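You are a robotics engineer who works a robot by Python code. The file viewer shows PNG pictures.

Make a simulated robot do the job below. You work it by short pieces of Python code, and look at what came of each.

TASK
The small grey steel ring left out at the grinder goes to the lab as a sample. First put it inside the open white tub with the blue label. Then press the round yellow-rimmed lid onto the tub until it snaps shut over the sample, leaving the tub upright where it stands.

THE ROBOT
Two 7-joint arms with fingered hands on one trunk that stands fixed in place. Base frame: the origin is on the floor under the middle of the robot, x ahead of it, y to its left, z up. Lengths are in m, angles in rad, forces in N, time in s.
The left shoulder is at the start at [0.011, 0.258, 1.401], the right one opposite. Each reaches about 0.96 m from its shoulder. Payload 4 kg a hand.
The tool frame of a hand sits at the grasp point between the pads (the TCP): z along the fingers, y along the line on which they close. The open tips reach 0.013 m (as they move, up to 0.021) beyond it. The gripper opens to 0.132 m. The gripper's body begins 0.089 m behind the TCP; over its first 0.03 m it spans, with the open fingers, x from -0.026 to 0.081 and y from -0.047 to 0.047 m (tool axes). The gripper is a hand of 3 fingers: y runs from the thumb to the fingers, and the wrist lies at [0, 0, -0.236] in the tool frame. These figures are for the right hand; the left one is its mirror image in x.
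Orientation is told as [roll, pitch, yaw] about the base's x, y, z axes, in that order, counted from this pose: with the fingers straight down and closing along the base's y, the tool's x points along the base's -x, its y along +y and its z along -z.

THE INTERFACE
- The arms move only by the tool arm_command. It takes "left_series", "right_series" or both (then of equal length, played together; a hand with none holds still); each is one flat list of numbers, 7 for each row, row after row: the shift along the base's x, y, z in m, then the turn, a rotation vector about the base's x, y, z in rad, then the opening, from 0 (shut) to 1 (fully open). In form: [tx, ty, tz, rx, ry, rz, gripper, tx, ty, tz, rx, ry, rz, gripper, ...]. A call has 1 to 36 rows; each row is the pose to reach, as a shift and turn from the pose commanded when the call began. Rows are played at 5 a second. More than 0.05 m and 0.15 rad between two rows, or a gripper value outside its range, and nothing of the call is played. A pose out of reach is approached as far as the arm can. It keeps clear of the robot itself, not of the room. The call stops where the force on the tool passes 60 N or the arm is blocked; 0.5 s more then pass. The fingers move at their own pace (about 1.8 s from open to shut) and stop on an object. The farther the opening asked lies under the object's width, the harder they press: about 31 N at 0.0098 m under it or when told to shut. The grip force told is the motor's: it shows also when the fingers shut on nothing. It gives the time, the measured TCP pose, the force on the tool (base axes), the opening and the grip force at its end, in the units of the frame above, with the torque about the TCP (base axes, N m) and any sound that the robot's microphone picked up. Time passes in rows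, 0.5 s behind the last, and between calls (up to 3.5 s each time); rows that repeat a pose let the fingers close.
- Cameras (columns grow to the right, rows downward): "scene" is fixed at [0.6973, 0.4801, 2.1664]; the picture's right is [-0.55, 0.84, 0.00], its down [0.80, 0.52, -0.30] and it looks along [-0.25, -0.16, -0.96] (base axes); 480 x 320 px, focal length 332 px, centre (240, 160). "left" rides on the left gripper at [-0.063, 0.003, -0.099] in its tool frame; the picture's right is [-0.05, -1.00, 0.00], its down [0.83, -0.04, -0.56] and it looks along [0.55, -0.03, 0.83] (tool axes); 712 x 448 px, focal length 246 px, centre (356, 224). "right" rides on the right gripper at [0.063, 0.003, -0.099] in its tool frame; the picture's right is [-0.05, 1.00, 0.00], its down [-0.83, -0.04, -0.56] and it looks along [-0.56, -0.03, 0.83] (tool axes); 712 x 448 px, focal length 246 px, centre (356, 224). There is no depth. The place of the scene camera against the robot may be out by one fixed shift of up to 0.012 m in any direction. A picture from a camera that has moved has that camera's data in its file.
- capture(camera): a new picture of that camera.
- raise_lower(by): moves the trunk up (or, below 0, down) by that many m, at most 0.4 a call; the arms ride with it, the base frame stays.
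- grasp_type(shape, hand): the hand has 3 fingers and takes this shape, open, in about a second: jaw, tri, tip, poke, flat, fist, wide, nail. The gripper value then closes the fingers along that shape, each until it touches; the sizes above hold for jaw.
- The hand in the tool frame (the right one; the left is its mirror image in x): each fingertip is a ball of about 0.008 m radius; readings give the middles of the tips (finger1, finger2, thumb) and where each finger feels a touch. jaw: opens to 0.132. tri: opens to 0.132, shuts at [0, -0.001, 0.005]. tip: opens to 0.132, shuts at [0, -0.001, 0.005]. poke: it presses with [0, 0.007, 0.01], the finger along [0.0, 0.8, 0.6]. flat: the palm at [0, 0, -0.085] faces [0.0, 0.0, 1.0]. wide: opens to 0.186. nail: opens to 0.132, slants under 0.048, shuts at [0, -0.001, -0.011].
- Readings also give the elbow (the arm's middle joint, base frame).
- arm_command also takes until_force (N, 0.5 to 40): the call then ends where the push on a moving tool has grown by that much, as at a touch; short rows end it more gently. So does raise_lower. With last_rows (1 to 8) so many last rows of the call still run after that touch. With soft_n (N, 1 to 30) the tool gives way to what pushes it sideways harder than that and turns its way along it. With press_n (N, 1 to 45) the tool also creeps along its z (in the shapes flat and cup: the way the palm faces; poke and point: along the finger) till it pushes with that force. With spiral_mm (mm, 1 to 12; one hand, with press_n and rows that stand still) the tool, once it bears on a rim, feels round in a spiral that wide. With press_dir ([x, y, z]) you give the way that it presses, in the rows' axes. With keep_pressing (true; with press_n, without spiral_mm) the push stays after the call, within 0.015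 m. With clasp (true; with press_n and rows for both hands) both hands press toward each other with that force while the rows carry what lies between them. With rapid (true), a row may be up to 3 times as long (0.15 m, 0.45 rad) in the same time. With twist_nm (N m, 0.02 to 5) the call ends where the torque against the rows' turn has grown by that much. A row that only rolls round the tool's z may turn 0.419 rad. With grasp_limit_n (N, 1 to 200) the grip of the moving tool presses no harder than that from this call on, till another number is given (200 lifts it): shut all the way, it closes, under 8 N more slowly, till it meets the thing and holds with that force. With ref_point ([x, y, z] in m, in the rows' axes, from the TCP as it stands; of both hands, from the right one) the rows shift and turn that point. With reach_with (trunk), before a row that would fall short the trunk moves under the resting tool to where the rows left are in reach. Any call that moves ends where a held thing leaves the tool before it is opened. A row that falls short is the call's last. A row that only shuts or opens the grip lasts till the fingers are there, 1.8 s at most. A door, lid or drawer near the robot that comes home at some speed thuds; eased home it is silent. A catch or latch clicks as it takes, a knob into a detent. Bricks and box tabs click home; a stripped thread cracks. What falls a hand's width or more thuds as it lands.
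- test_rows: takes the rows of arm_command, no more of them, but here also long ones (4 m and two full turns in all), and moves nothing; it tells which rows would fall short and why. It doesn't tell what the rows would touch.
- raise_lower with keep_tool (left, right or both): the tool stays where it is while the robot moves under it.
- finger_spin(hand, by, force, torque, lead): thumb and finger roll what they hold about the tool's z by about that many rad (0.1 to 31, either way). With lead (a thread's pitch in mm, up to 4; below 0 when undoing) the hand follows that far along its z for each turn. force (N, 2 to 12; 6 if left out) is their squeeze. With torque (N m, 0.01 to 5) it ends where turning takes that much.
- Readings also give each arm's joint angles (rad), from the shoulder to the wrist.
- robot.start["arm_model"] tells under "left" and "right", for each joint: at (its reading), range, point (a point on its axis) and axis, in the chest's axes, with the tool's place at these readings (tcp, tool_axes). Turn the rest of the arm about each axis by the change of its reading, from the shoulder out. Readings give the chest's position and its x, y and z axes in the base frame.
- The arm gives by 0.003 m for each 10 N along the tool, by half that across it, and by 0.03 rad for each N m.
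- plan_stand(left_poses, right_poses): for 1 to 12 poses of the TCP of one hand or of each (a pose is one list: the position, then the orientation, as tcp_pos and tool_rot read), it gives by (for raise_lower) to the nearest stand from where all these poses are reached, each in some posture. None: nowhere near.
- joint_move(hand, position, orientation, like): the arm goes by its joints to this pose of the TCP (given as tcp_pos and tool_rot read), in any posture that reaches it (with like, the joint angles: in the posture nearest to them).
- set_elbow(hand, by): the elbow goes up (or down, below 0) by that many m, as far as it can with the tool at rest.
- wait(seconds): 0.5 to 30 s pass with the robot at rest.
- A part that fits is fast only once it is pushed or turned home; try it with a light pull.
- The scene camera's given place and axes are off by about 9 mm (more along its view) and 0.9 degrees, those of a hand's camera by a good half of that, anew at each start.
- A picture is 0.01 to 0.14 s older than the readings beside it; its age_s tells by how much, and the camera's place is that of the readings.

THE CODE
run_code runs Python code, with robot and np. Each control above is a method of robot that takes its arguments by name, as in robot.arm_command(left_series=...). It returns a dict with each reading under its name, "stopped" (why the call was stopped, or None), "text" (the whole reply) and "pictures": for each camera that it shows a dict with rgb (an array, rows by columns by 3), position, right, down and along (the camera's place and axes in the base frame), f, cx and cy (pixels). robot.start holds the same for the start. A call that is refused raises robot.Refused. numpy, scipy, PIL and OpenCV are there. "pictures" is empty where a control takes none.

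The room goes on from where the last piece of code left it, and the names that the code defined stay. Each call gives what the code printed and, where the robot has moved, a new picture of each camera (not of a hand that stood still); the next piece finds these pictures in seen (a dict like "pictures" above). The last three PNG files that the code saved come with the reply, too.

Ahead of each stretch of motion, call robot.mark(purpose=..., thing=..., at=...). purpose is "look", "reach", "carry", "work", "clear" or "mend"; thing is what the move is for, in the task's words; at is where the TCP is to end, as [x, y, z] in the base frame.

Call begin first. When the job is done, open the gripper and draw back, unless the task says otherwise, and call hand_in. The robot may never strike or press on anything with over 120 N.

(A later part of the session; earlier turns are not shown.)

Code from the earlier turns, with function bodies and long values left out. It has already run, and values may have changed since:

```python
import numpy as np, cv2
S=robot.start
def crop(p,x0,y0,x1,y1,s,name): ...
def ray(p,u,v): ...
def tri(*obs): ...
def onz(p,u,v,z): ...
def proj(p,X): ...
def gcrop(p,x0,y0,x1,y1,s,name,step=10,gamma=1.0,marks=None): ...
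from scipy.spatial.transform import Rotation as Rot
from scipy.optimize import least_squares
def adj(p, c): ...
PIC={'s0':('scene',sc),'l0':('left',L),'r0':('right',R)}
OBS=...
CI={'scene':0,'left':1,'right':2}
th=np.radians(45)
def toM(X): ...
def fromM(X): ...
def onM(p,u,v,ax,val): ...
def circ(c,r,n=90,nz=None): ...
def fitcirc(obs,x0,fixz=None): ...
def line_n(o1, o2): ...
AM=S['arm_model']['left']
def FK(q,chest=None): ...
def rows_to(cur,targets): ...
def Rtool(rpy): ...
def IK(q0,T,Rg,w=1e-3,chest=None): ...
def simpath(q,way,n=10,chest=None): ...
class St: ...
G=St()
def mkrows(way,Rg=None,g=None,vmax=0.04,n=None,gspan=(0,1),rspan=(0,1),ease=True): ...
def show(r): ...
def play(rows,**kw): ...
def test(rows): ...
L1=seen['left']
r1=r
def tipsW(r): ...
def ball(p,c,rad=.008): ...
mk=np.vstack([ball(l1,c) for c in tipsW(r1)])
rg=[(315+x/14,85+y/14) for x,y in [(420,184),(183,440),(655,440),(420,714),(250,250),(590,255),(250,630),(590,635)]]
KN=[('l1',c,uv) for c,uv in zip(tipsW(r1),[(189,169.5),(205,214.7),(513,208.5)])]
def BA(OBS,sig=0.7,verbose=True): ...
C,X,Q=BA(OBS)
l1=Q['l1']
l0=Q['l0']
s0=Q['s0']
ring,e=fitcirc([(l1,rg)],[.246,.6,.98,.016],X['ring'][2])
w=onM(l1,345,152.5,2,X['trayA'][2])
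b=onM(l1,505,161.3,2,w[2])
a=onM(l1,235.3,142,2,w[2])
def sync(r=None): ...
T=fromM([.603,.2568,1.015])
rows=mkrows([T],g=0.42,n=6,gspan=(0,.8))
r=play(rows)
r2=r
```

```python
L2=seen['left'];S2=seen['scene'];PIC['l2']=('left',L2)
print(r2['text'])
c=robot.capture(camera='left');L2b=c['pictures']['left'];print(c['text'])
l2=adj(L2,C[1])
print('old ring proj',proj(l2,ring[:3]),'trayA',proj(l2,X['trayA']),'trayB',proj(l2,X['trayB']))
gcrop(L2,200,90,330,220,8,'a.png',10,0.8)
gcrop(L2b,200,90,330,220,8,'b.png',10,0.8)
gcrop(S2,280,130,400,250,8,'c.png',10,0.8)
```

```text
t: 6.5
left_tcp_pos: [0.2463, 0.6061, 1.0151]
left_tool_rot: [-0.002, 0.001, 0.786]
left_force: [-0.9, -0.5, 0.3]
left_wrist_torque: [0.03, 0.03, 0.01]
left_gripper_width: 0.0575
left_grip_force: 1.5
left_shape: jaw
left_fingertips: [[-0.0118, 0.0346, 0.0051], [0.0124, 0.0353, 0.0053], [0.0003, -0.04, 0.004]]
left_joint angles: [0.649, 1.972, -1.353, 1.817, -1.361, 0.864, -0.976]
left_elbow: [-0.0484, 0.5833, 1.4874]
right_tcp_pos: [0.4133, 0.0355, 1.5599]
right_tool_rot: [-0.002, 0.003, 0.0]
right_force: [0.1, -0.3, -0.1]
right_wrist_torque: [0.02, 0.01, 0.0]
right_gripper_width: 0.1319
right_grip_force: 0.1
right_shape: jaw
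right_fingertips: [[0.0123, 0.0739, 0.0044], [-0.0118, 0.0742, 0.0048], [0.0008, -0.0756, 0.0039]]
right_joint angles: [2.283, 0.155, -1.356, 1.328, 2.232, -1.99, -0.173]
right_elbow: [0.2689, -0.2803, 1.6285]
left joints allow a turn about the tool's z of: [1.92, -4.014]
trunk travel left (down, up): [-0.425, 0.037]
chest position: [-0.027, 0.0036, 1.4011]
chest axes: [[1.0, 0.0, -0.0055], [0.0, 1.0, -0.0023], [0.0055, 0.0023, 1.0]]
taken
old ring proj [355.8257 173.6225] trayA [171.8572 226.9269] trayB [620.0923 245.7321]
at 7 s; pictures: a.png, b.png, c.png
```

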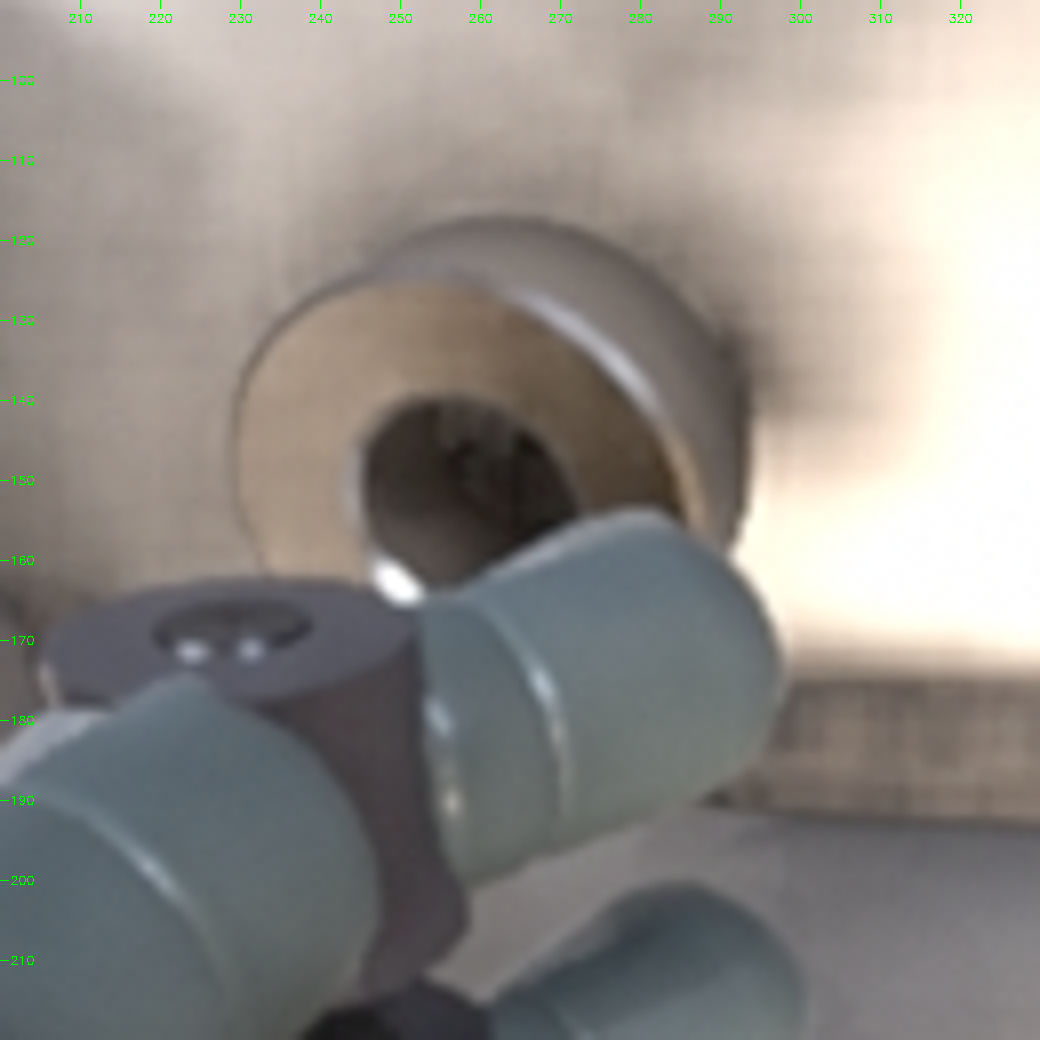

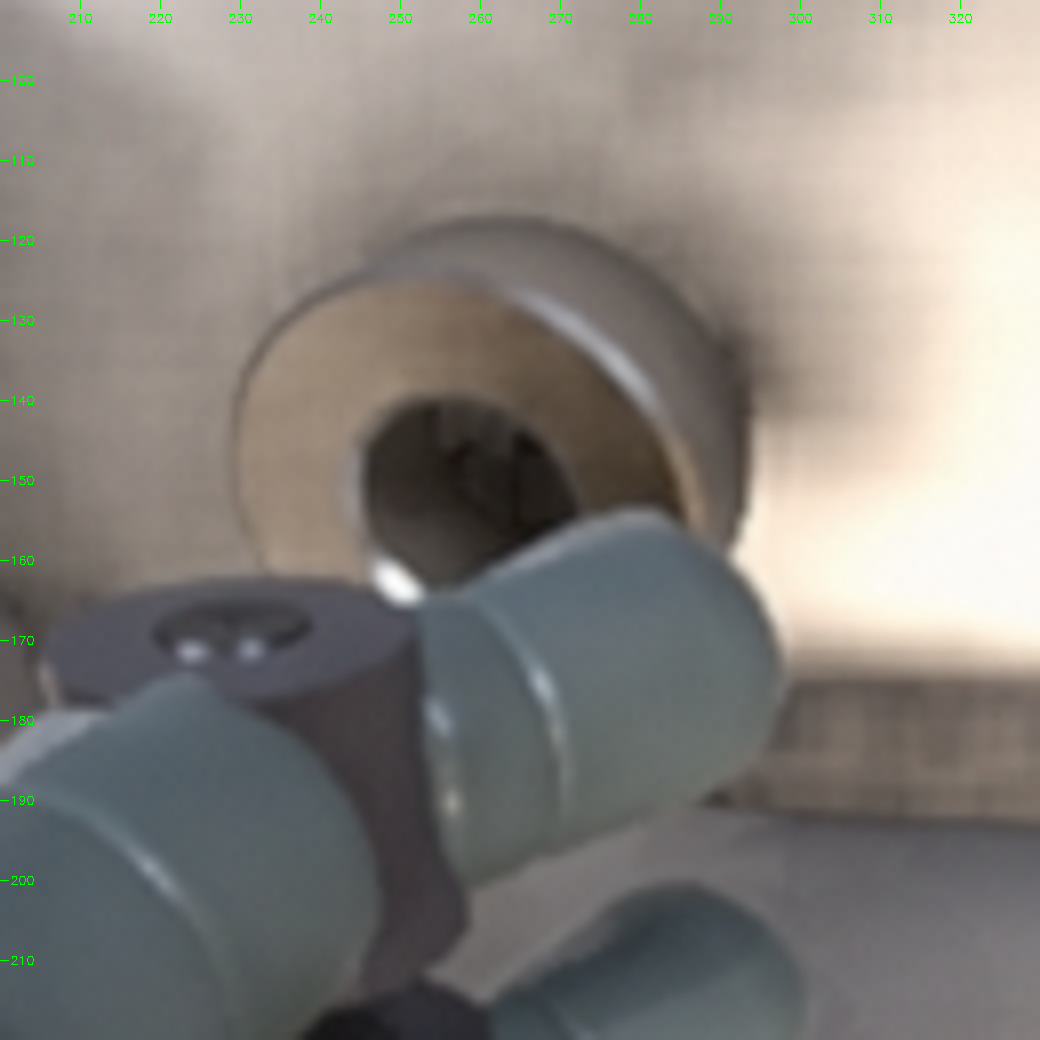

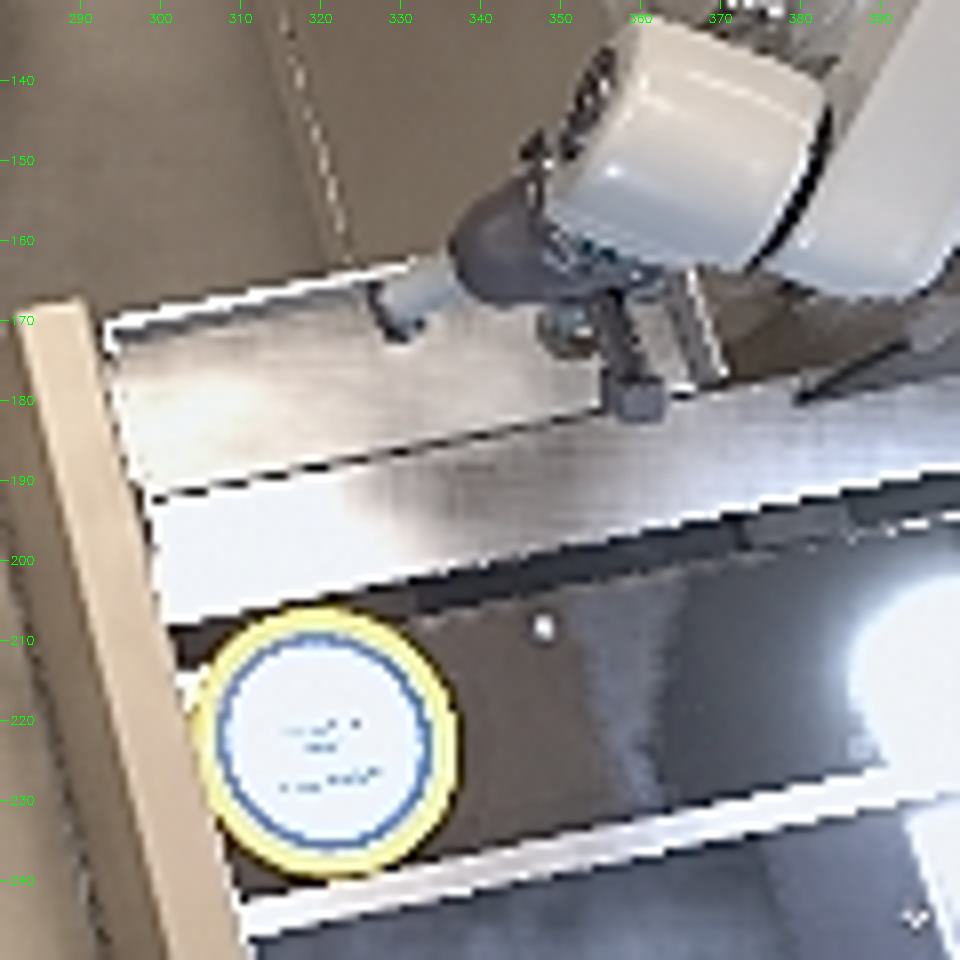

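```python
OBS['trayB']['l2']=(620.5,243);OBS['trayC']={'l0':(229,119),'l1':(213.5,49.5),'l2':(121.5,68)}
gcrop(L2,560,180,680,280,8,'b.png',10,0.8)
rg2=[(200+x/8,90+y/8) for x,y in [(234,440),(245,375),(290,313),(370,277),(440,272),(520,290),(600,348),(660,420),(697,500),(245,530)]]
rb2=[(200+x/8,90+y/8) for x,y in [(450,222),(520,217),(600,238),(670,290),(730,370),(750,450),(742,520)]]
for z in (.969,.972,.975):
    ring2,e=fitcirc([(l2,rg2)],[.21,.66,.97,.016],z);print(toM(ring2[:3]),ring2[3],e)
    for h in (.012,.014,.016):
        b,e=fitcirc([(l2,rb2)],[.21,.66,.96,.016],z-h);print('   ',h,toM(b[:3]),b[3],e)
def toolpt(p,r,u,v,x):
    o,d=ray(p,u,v);Rm=Rtool(r['left_tool_rot']);o=Rm.T@(o-np.array(r['left_tcp_pos']));d=Rm.T@d;return o+d*(x-o[0])/d[0]
for x in (-.022,-.024):
  print('f1 big',toolpt(l2,r2,148,216,x-.002),toolpt(l2,r2,106,225,x-.002),'small',toolpt(l2,r2,229,169,x),toolpt(l2,r2,205,173,x))
  print('th big',toolpt(l2,r2,555,263,x+.01),toolpt(l2,r2,603,285,x+.01),'small',toolpt(l2,r2,470,211,x+.012),toolpt(l2,r2,497,217,x+.012))
  print('open f1',toolpt(l1,r1,124,218,x-.002),toolpt(l1,r1,162,170,x))
def armcaps(q,chest=None):
    p,Rm=FK(q,chest)
    # joint 5 and 6 axes
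    cp,ca=chest if chest is not None else (np.array(S['chest position']),np.array(S['chest axes']))
    Rr=np.eye(3);ax=[]
    for i in range(7):
        a=np.array(AM['axis'][i]);a/=np.linalg.norm(a);ax.append(ca.T@Rr@a);Rr=Rr@Rot.from_rotvec(a*(q[i]-AM['at'][i])).as_matrix()
    e=p[4]+ax[4]*((p[5]-p[4])@ax[4])
    return p,e,ax
p,e,ax=armcaps(r2['left_joint angles']);print(toM(p),toM(e),toM(ax[5]))
mk=np.vstack([proj(s0,np.linspace(a,b,10)) for a,b in [(p[3],p[4]),(p[4],e),(e,p[5]),(p[5],p[7])]]+[ball(s0,e,.035),ball(s0,p[5],.04),ball(s0,(p[4]+e)/2,.03)])
gcrop(S2,300,0,480,200,6,'a.png',10,0.8,mk)
gcrop(L2,0,0,356,448,3,'c.png',20,0.8)
```

```text
[0.609  0.3139 0.969 ] 0.016621597977150473 0.2516701655763328
    0.012 [0.6111 0.3117 0.957 ] 0.01586749906783824 0.09611553047993268
    0.014 [0.6104 0.3124 0.955 ] 0.016073715549540585 0.09611553049139332
    0.016 [0.6098 0.3131 0.953 ] 0.016279932051992567 0.09611553047957018
[0.61   0.3128 0.972 ] 0.016270169339439994 0.2516701656958828
    0.012 [0.612  0.3107 0.96  ] 0.015558174330378932 0.09611553047953775
    0.014 [0.6114 0.3114 0.958 ] 0.015764390821099122 0.0961155304810423
    0.016 [0.6107 0.312  0.956 ] 0.015970607314319197 0.09611553047934003
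[0.6111 0.3117 0.975 ] 0.01591874068835541 0.25167016564455313
    0.012 [0.6129 0.3097 0.963 ] 0.015248849591938712 0.09611553048022406
    0.014 [0.6123 0.3104 0.961 ] 0.01545506608352698 0.09611553048063082
    0.016 [0.6117 0.311  0.959 ] 0.01566128257579522 0.09611553048014453
f1 big [-0.024   0.0511 -0.0485] [-0.024   0.0571 -0.0525] small [-0.022   0.0475 -0.0148] [-0.022   0.0535 -0.0191]
th big [-0.012  -0.0521 -0.0456] [-0.012  -0.0593 -0.0532] small [-0.01   -0.0405 -0.0156] [-0.01   -0.0493 -0.0191]
open f1 [-0.024   0.0527 -0.0522] [-0.022   0.065  -0.0212]
f1 big [-0.026   0.0483 -0.0514] [-0.026   0.0539 -0.0552] small [-0.024   0.0451 -0.0195] [-0.024   0.0507 -0.0235]
th big [-0.014  -0.0495 -0.0479] [-0.014  -0.0564 -0.0551] small [-0.012  -0.0385 -0.0191] [-0.012  -0.0469 -0.0224]
open f1 [-0.026   0.0496 -0.055 ] [-0.024   0.0613 -0.0257]
[[0.1379 0.123  1.4009]
 [0.19   0.1751 1.4008]
 [0.2394 0.2583 1.4327]
 [0.3789 0.4451 1.4884]
 [0.4751 0.4175 1.4163]
 [0.5988 0.2556 1.2525]
 [0.599  0.2555 1.1975]
 [0.5995 0.2552 1.0162]] [0.6352 0.3096 1.2525] [0.5592 0.829  0.0004]
at 7 s; pictures: b.png, a.png, c.png
```

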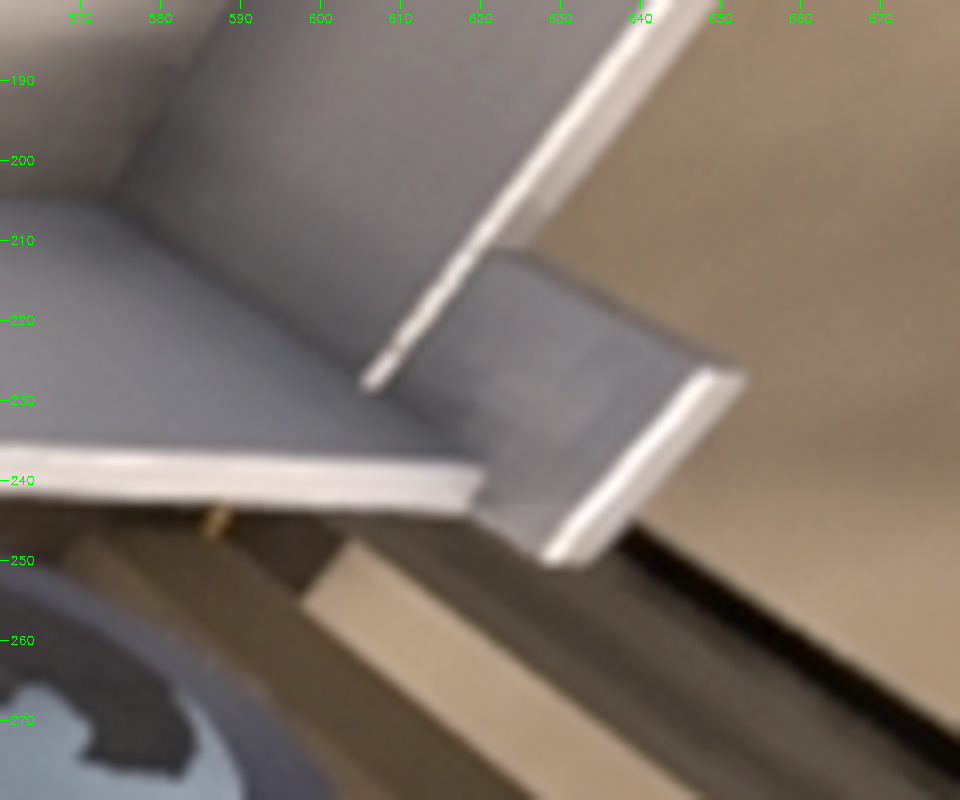

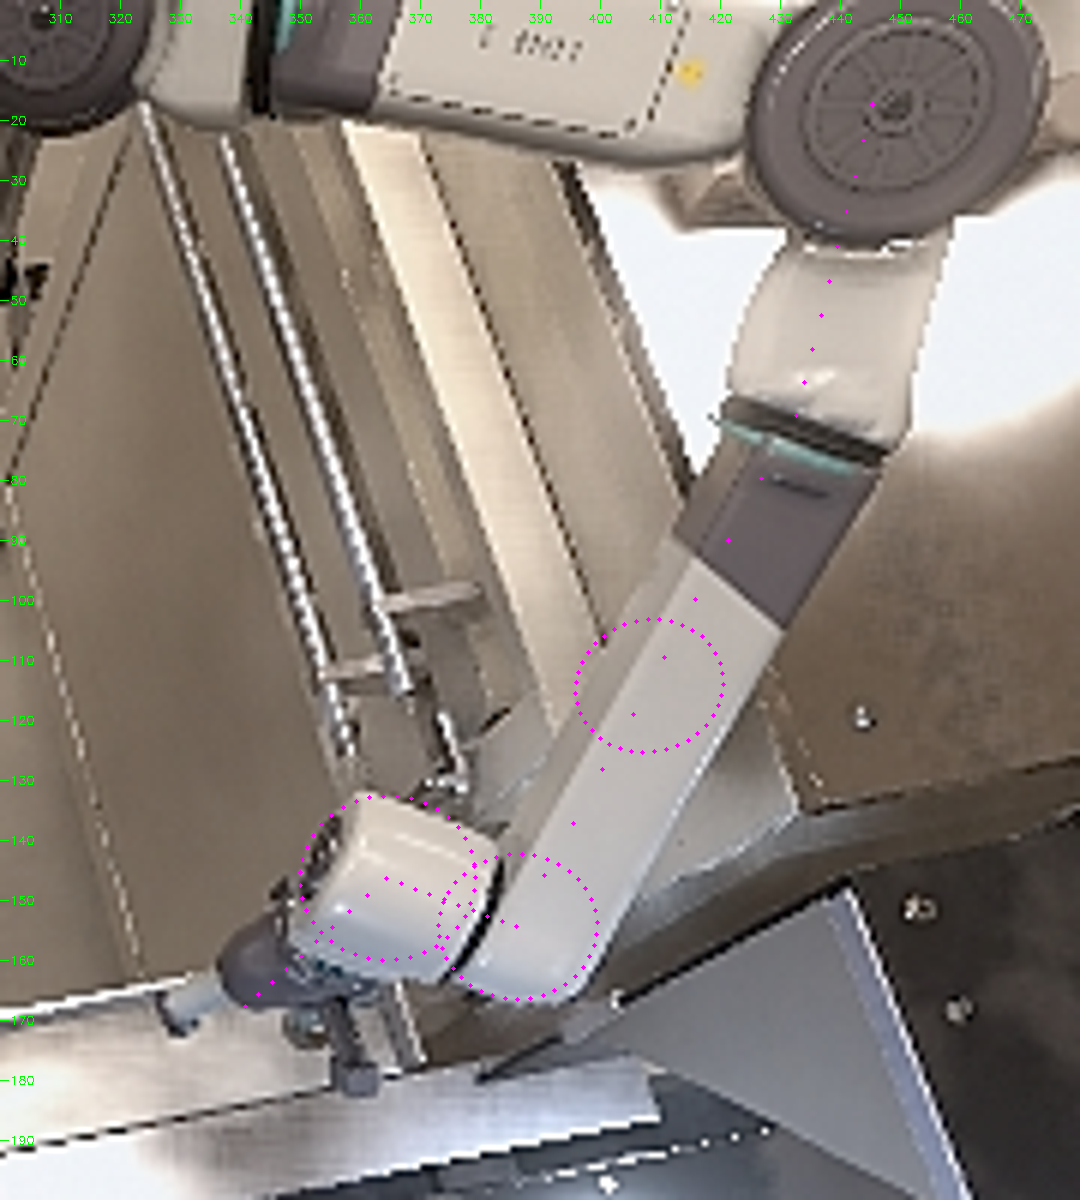

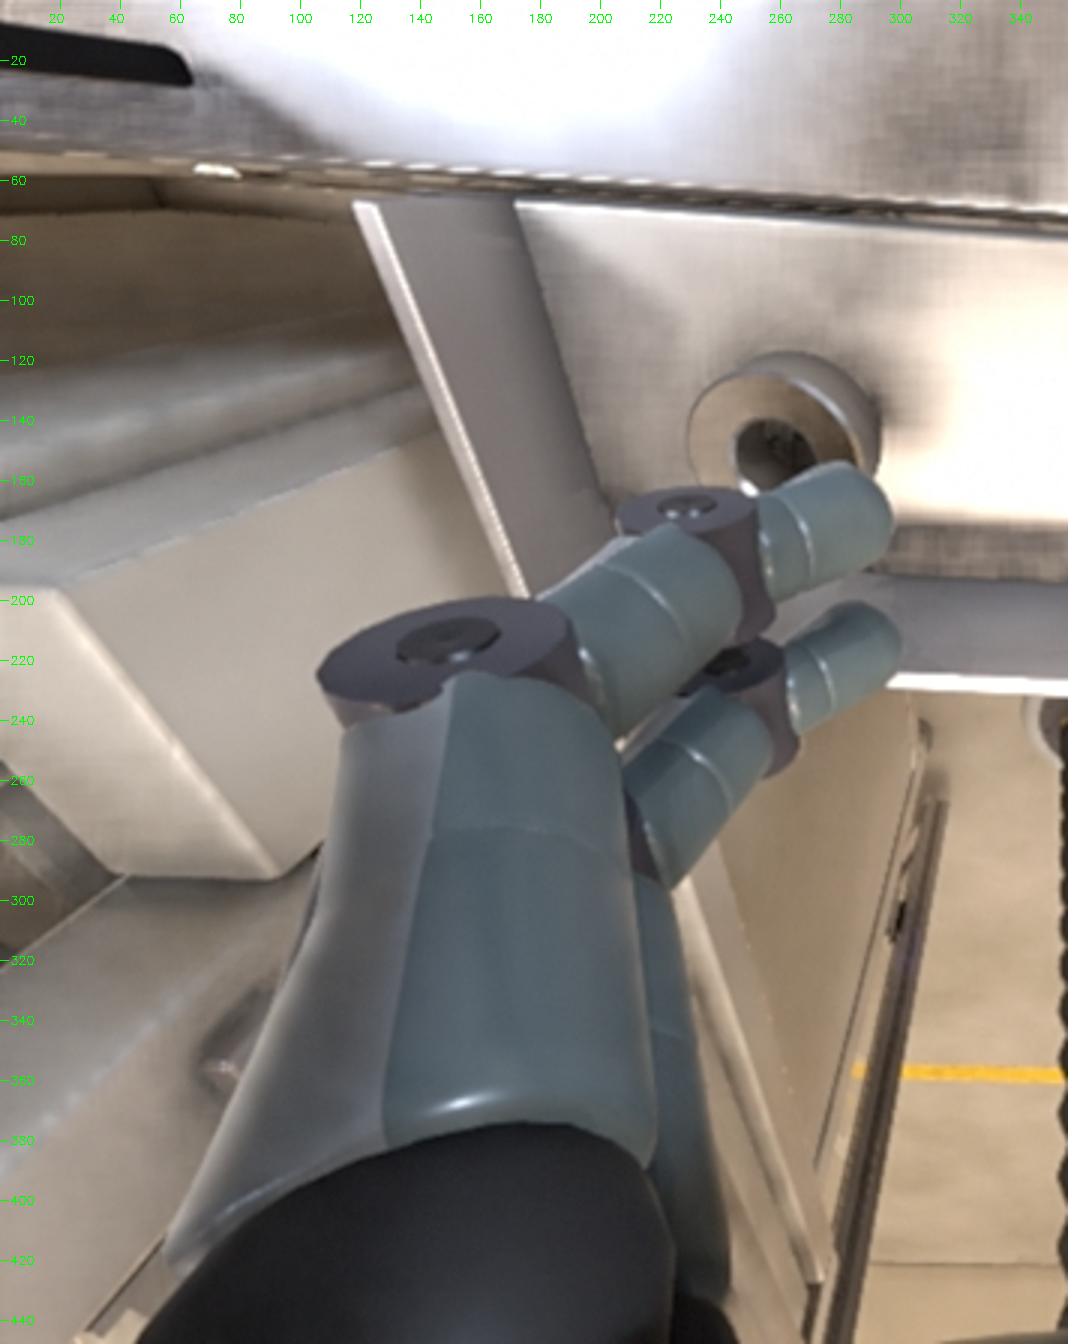

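```python
OBS['trayB']['l2']=(618.5,244)
C,X,Q=BA(OBS,verbose=False);l1=Q['l1'];l2=Q['l2'];l0=Q['l0'];s0=Q['s0'];r0=Q['r0']
print(C[1],{k:toM(X[k]) for k in('ring','trayA','trayB','trayC')})
zt=X['trayA'][2]
print('left wall inner top',onM(l2,125.5,68,2,zt),onM(l2,176,198,2,zt),'front',onM(l2,330,226,2,zt))
w=onM(l2,330,226,2,zt);print('floor',onM(l2,330,193.5,0,w[0]),onM(l2,172,68,1,onM(l2,125.5,68,2,zt)[1]))
for z in (.969,.972):
    ring2,e=fitcirc([(l2,rg2)],[.21,.66,.97,.016],z);print(toM(ring2[:3]),ring2[3],e)
    for h in (.014,.017,.02):
        b,e=fitcirc([(l2,rb2)],[.21,.66,.96,.016],z-h);print('   ',h,toM(b[:3]),b[3])
for x in (-.008,-.009,-.010,-.011):
    a=toolpt(l2,r2,470,211,x);b=toolpt(l1,r1,538.5,213.5,x);A=toolpt(l2,r2,555,263,x-.002);B=toolpt(l1,r1,560,266,x-.002)
    print(x,a,b,np.hypot(a[1]+.040,a[2]-.004),np.hypot(b[1]+.0753,b[2]-.004),A,B,np.linalg.norm(a-A),np.linalg.norm(b-B))
for x in (-.019,-.020,-.021,-.022):
    a=toolpt(l2,r2,229,169,x);b=toolpt(l1,r1,162,169,x);A=toolpt(l2,r2,149,214,x-.002);B=toolpt(l1,r1,124,218,x-.002)
    print(x,a,b,np.hypot(a[1]-.0346,a[2]-.005),np.hypot(b[1]-.074,b[2]-.005),A,B,np.linalg.norm(a-A),np.linalg.norm(b-B))
gcrop(L2,400,160,640,448,4,'a.png',20,0.7)
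```

```text
[-0.0086 -0.0007  0.0009 -0.0003  0.004   0.004 ] {'ring': array([0.6022, 0.2568, 0.9745]), 'trayA': array([0.5736, 0.3601, 0.9976]), 'trayB': array([0.5705, 0.0901, 0.9905]), 'trayC': array([0.6491, 0.3649, 0.9795])}
left wall inner top [0.6507 0.349  0.9976] [0.5935 0.3498 0.9976] front [0.5799 0.2701 0.9976]
floor [0.5799 0.2735 0.9584] [0.6497 0.349  0.9688]
[0.609 0.314 0.969] 0.016651700653915916 0.24929779389639992
    0.014 [0.6105 0.3124 0.955 ] 0.016085801991511203
    0.017 [0.6096 0.3134 0.952 ] 0.01639514836494865
    0.02 [0.6086 0.3144 0.949 ] 0.016704494738449163
[0.6101 0.3128 0.972 ] 0.016299899132881317 0.24929779392681642
    0.014 [0.6114 0.3114 0.958 ] 0.015776455618981042
    0.017 [0.6105 0.3124 0.955 ] 0.016085801991511203
    0.02 [0.6096 0.3134 0.952 ] 0.01639514836494865
-0.008 [-0.008  -0.0426 -0.0121] [-0.008  -0.072  -0.0144] 0.01631947837749526 0.0186753849863927 [-0.01   -0.0548 -0.0433] [-0.01   -0.0569 -0.047 ] 0.03358347023881921 0.03597116066076081
-0.009 [-0.009  -0.0416 -0.0138] [-0.009  -0.0705 -0.0161] 0.017918233714400128 0.020704907007239114 [-0.011  -0.0535 -0.0445] [-0.011  -0.0556 -0.0481] 0.03291558188426468 0.03528666475243242
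-0.01 [-0.01   -0.0406 -0.0156] [-0.01   -0.0689 -0.0179] 0.019589969653015248 0.02279499088205386 [-0.012  -0.0522 -0.0456] [-0.012  -0.0543 -0.0492] 0.032247885555551414 0.0346022381288267
-0.011 [-0.011  -0.0396 -0.0173] [-0.011  -0.0673 -0.0196] 0.021317523524089603 0.02493040933866672 [-0.013  -0.0509 -0.0467] [-0.013  -0.053  -0.0503] 0.03158039343254418 0.03391788498421856
-0.019 [-0.019  0.051 -0.008] [-0.019   0.0708 -0.0138] 0.020892799889869477 0.019097568578911088 [-0.021   0.0554 -0.0435] [-0.021   0.057  -0.0482] 0.035827643951832536 0.037113834681730004
-0.02 [-0.02    0.0498 -0.0103] [-0.02    0.0689 -0.0161] 0.02154963668996305 0.021704005742660584 [-0.022   0.0539 -0.0449] [-0.022   0.0554 -0.0496] 0.03494092790539736 0.03621255338622253
-0.021 [-0.021   0.0485 -0.0127] [-0.021   0.0671 -0.0184] 0.02250307725832343 0.024384258581048465 [-0.023   0.0525 -0.0464] [-0.023   0.0539 -0.0511] 0.03405450493221445 0.03531141115332374
-0.022 [-0.022   0.0473 -0.015 ] [-0.022   0.0652 -0.0207] 0.023717378040418898 0.02711644758142535 [-0.024   0.0511 -0.0479] [-0.024   0.0523 -0.0525] 0.03316839852937449 0.034410418908376615
at 7 s; pictures: a.png
```

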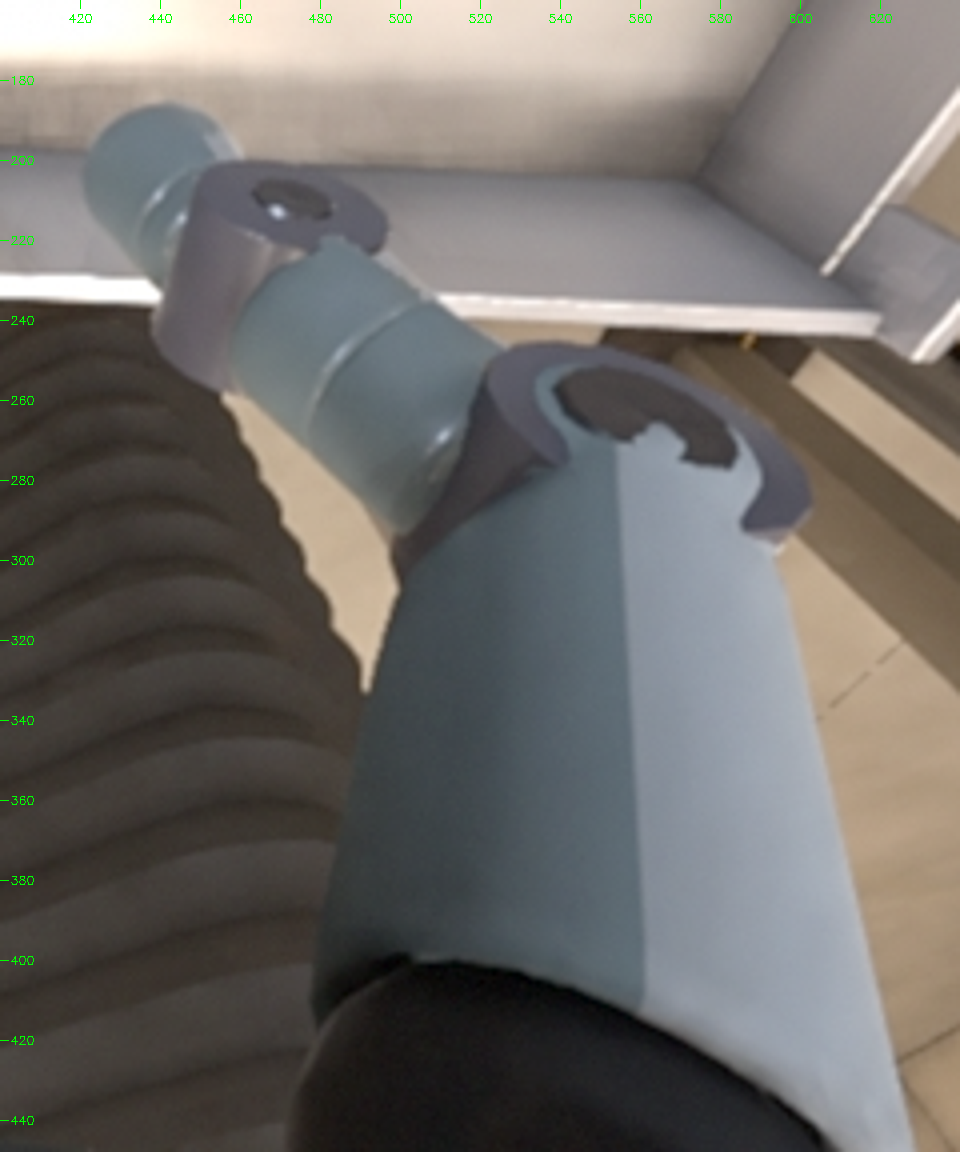

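```python
OBS['trayC']={'l1':(216.3,49.5),'l2':(125.7,67.7)}
OBS['flFL']={'l1':(233.3,52),'l2':(172,67.5)}
OBS['rwN']={'l1':(508.7,158),'l2':(606.3,228)}
OBS['flNR']={'l1':(495,148.3),'l2':(573.7,205.3)}
KN=KN[:3]+[('l2',c,uv) for c,uv in zip(tipsW(r2),[(278,173),(283,216.5),(440,203.5)])]
C,X,Q=BA(OBS);l1=Q['l1'];l2=Q['l2'];l0=Q['l0'];s0=Q['s0'];r0=Q['r0']
zt=X['trayB'][2];zs=X['trayC'][2]
print('left wall inner top',onM(l2,176,198,2,zs),'front',onM(l2,330,226,2,zt))
for z in (.969,.972):
    ring2,e=fitcirc([(l2,rg2)],[.21,.66,.97,.016],z);print(toM(ring2[:3]),ring2[3],e)
```

```text
[[-0.0147 -0.0037 -0.0035 -0.0088 -0.0014 -0.0087]
 [-0.0067  0.0005  0.0018  0.0013  0.0053  0.0022]
 [-0.0044 -0.0002  0.0056  0.0013  0.001   0.0036]]
ring M [0.602  0.255  0.9729] {'s0': [0.3, 0.4], 'l0': [0.1, -0.1], 'l1': [0.0, 0.1]}
trayA M [0.5728 0.3598 0.9959] {'s0': [0.1, -0.1], 'l0': [-0.5, 0.6], 'l1': [0.2, -0.1]}
trayB M [0.5703 0.0875 0.9922] {'s0': [-0.5, -0.6], 'l0': [0.1, 0.2], 'l1': [-0.3, -0.2], 'l2': [0.2, -0.0]}
guardC M [0.6686 0.4035 1.3552] {'s0': [0.2, -0.4], 'l0': [0.0, -0.2]}
chip M [0.7434 0.249  0.979 ] {'s0': [0.0, -0.0], 'l0': [0.0, 0.2], 'r0': [0.0, 0.2]}
gtip M [0.6635 0.3979 0.9688] {'s0': [-0.1, 0.1], 'l0': [-0.1, 0.1]}
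shelfFL M [ 0.6469 -0.0238  1.2738] {'s0': [-0.2, 0.1], 'r0': [0.0, -0.1]}
shelfBL M [ 0.8952 -0.0277  1.2744] {'s0': [-0.3, 0.1], 'r0': [0.1, -0.2]}
lid M [0.7725 0.1408 0.9832] {'s0': [0.7, -0.4], 'r0': [-0.1, 0.3]}
b1 M [0.6859 0.4223 1.3627] {'s0': [-0.1, 0.2], 'l0': [-0.0, 0.1]}
b2 M [0.7314 0.4226 1.3618] {'s0': [-0.0, 0.1], 'l0': [-0.0, 0.0]}
foot M [ 0.2305 -0.5296  0.0007] {'s0': [-0.7, 0.0], 'r0': [0.3, -0.3]}
foot2 M [-0.2655 -0.5242  0.0266] {'s0': [0.4, 0.5], 'r0': [-0.1, 0.1], 'l0': [0.3, 0.3]}
trayC M [0.6498 0.3592 0.984 ] {'l1': [-0.1, -0.3], 'l2': [0.0, 0.2]}
flFL M [0.6488 0.3594 0.9511] {'l1': [-0.1, -0.6], 'l2': [0.1, 0.3]}
rwN M [0.5726 0.0847 0.9779] {'l1': [0.3, -0.4], 'l2': [-0.2, 0.2]}
flNR M [0.5734 0.0855 0.9486] {'l1': [0.1, -0.2], 'l2': [-0.1, 0.1]}
known l1 [-1.5653 -3.5982]
known l1 [-1.3621 -1.5131]
known l1 [-6.3733 -0.7767]
known l2 [2.7626 0.6317]
known l2 [2.2273 2.482 ]
known l2 [0.8137 2.4998]
left wall inner top [0.5848 0.3602 0.984 ] front [0.575  0.269  0.9922]
[0.6086 0.3129 0.969 ] 0.016875584976578765 0.24967478490264752
[0.6096 0.3117 0.972 ] 0.016524463819022433 0.24967478541476348
at 7 s; pictures: none, as the robot has not moved
```

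```python
BOX={'guard':([.665,.40,.95],[1.1,.9,1.362]),'cab':([-.4,.425,0],[.62,1,1.30]),'bar':([-.3,.415,1.1],[.56,.45,1.19]),'wall':([.645,-.026,0],[1.1,.003,1.385]),'back':([.893,-.6,0],[1.3,.003,1.385]),'rods':([-.2,.35,1.0],[.47,.43,1.13])}
def clear(q):
    p,e,ax=armcaps(q);_,Rm=FK(q)
    cam=p[7]+Rm@[-.066,0,-.1];palm=p[7]+Rm@[0,0,-.11]
    caps={'up':(p[2],p[3],.05),'el':(p[3],p[4],.052),'fore':(p[4],e,.037),'wr':(e,p[5],.042),'hand':(p[5],palm,.047),'cam':(cam,cam,.02)}
    out={}
    for bn,(lo,hi) in BOX.items():
        best=(9,'')
        for cn,(a,b,rr) in caps.items():
            P=toM(np.linspace(a,b,20));d=np.linalg.norm(np.maximum(0,np.maximum(lo-P,P-hi)),axis=1).min()-rr
            best=min(best,(round(float(d),3),cn))
        if best[0]<.06: out[bn]=best
    return out
def Rg_of(yawM,tn=0,tu=0):
    # wrist leans to -n by tn, to -u by tu (deg)
    nv=fromM([1,0,0]);uv=fromM([0,1,0])
    return Rot.from_rotvec(-uv*np.radians(tn)+nv*np.radians(tu)).as_matrix()@Rtool([0,0,th+np.radians(yawM)])
def sim(q,poses):
    q=np.array(q)
    for T,Rg in poses: q,e=IK(q,T,Rg)
    p,_=FK(q);print('tcp',toM(p[-1]),'wrist',toM(p[5]),'elbow',toM(p[3]),'q',q.round(2),round(e,4),clear(q));return q
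q2=np.array(r2['left_joint angles']);print(clear(q2))
for tn,tu in [(0,0),(7,4),(8,8),(10,9)]:
    print(tn,tu)
    a=np.array([.603,.2544,1.015]);b=np.array([.61,.309,1.02])
    q=sim(q2,[(fromM(a+(b-a)*s),Rg_of(205*s,tn*s,tu*s)) for s in np.linspace(0,1,25)])
    q=sim(q,[(fromM([.61,.309,z]),Rg_of(205,tn,tu)) for z in np.linspace(1.02,.967,5)])
    Rm=Rg_of(205,tn,tu);print('   tips',toM((Rm@np.array([[-.012,.0214,.005],[.012,.0214,.005],[0,-.0245,.004]]).T).T))
```

```text
{'guard': (0.053, 'wr'), 'cab': (0.033, 'fore')}
0 0
tcp [0.61  0.309 1.02 ] wrist [0.6099 0.3089 1.2563] elbow [0.3888 0.4148 1.5397] q [ 0.28  2.09 -1.25  1.76 -1.01  0.66  2.3 ] 0.0 {'guard': (0.004, 'wr'), 'cab': (0.006, 'fore')}
tcp [0.61  0.309 0.967] wrist [0.6099 0.3089 1.2033] elbow [0.4105 0.4145 1.5024] q [ 0.23  1.96 -1.26  1.69 -1.06  0.6   2.33] 0.0 {'guard': (0.003, 'wr'), 'cab': (-0.004, 'fore'), 'bar': (0.04, 'fore')}
   tips [[-0.0018 -0.0245 -0.005 ]
 [ 0.0199 -0.0143 -0.005 ]
 [-0.0104  0.0222 -0.004 ]]
7 4
tcp [0.61  0.309 1.02 ] wrist [0.5812 0.2925 1.254 ] elbow [0.3806 0.4193 1.5432] q [ 0.33  2.1  -1.25  1.85 -1.31  0.6   2.58] 0.0 {'guard': (0.03, 'wr'), 'cab': (0.026, 'fore')}
tcp [0.61  0.309 0.967] wrist [0.5812 0.2925 1.201 ] elbow [0.4053 0.4175 1.5064] q [ 0.28  1.98 -1.25  1.77 -1.4   0.55  2.65] 0.0 {'guard': (0.03, 'wr'), 'cab': (0.013, 'fore'), 'bar': (0.052, 'fore')}
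   tips [[-0.0011 -0.0241 -0.0069]
 [ 0.0204 -0.014  -0.0035]
 [-0.0099  0.0225 -0.0037]]
8 8
tcp [0.61  0.309 1.02 ] wrist [0.5772 0.2762 1.2517] elbow [0.3789 0.4278 1.5301] q [ 0.41  2.07 -1.24  1.87 -1.51  0.72  2.75] 0.0 {'guard': (0.047, 'wr'), 'cab': (0.04, 'fore')}
tcp [0.61  0.309 0.967] wrist [0.5772 0.2762 1.1987] elbow [0.4028 0.4245 1.4944] q [ 0.37  1.95 -1.26  1.79 -1.6   0.67  2.82] 0.0 {'guard': (0.048, 'wr'), 'cab': (0.024, 'fore')}
   tips [[-0.0009 -0.0235 -0.0086]
 [ 0.0206 -0.0137 -0.0041]
 [-0.0099  0.0226 -0.0023]]
10 9
tcp [0.61  0.309 1.02 ] wrist [0.5691 0.2722 1.2498] elbow [0.3755 0.4319 1.527 ] q [ 0.46  2.07 -1.26  1.89 -1.6   0.73  2.82] 0.0 {'guard': (0.056, 'wr'), 'cab': (0.045, 'fore')}
tcp [0.61  0.309 0.967] wrist [0.5691 0.2722 1.1968] elbow [0.3999 0.428  1.4917] q [ 0.42  1.94 -1.28  1.82 -1.7   0.68  2.91] 0.0 {'guard': (0.058, 'wr'), 'cab': (0.027, 'fore')}
   tips [[-0.0006 -0.0234 -0.009 ]
 [ 0.0207 -0.0136 -0.0036]
 [-0.0098  0.0227 -0.0022]]
at 7 s; pictures: none, as the robot has not moved
```

```python
def rows_abs(poses,gs):
    rows=[];prev=np.zeros(3)
    for (T,Rg),g in zip(poses,gs):
        rv=Rot.from_matrix(Rg@G.R.T).as_rotvec();a=np.linalg.norm(rv)
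        if a>1e-6:
            alt=rv*(a-2*np.pi)/a
            if np.linalg.norm(alt-prev)<np.linalg.norm(rv-prev): rv=alt
        rows.append(np.r_[T-G.p,rv,g]);prev=rv
    return np.array(rows)
sync()
a=toM(G.p);b=np.array([.610,.309,1.017])
yaws=[8,24,46,68,90,112,134,156,172,179,186,192,196,198]
ss=[0]*9+[.15,.42,.7,.9,1]
poses=[(fromM(a+(b-a)*s),Rg_of(y,7.5*s,7*s)) for y,s in zip(yaws,ss)]
rows=rows_abs(poses,np.linspace(.42,.325,len(poses)))
rows[:9,3:6]=np.outer(np.radians(yaws[:9]),-G.R[:,2])
test(rows)
q=sim(q2,poses)
robot.mark(purpose='reach',thing='small grey steel ring',at=fromM([.61,.31,.969]).tolist())
r=play(rows);r3=r;print(clear(r['left_joint angles']))
```

```text
every row is in reach
left fingertips at the last pose, as now bent (base frame): [[0.238, 0.626, 1.007], [0.249, 0.647, 1.011], [0.177, 0.67, 1.016]]
tcp [0.61  0.309 1.017] wrist [0.5792 0.2802 1.2495] elbow [0.3867 0.4164 1.5398] q [ 0.31  2.09 -1.2   1.86 -1.42  0.65  2.58] 0.0 {'guard': (0.042, 'wr'), 'cab': (0.039, 'fore')}
t 9.7 stopped None
tcpM [0.6104 0.3097 1.0146] rot [-0.074, 0.157, -2.043] F [1.3, -0.8, 0.2] T [-0.03, 0.01, -0.03] w 0.0432 gf 0.0
elbowM [0.3833 0.4191 1.5416] q [0.349, 2.086, -1.23, 1.861, -1.433, 0.658, 2.576] chest [-0.0268, 0.0038, 1.4016]
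tips [[-0.0118, 0.0299, 0.0054], [0.0127, 0.0296, 0.0045], [-0.0002, -0.0297, 0.0035]]
  + left joints allow a turn about the tool's z of [5.585, -2.967]
{'guard': (0.041, 'wr'), 'cab': (0.035, 'fore')}
at 10 s; pictures: scene, left
```

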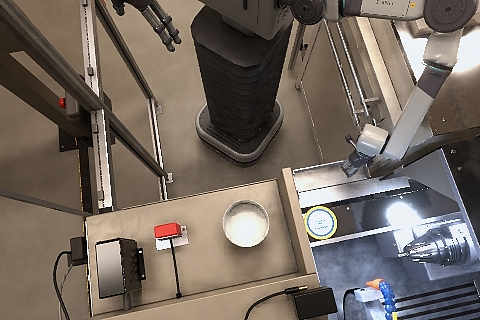

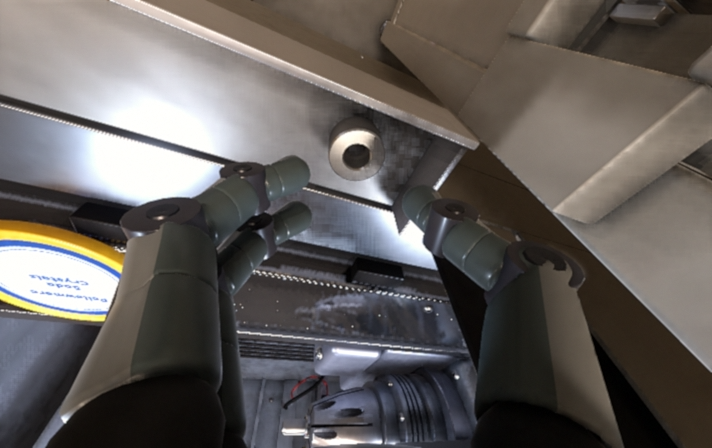

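```python
L3=seen['left'];PIC['l3']=('left',L3);l3=adj(L3,C[1])
mk=np.vstack([proj(l3,circ(fromM([.609,.3125,.970]),.0167,40)),proj(l3,circ(fromM([.609,.3125,.951]),.0167,40))])
gcrop(L3,310,100,410,200,10,'a.png',10,0.8,mk)
gcrop(L3,380,100,520,260,7,'b.png',10,0.7)
gcrop(L3,0,180,160,340,7,'c.png',10,0.8)
```

```text
at 10 s; pictures: a.png, b.png, c.png
```

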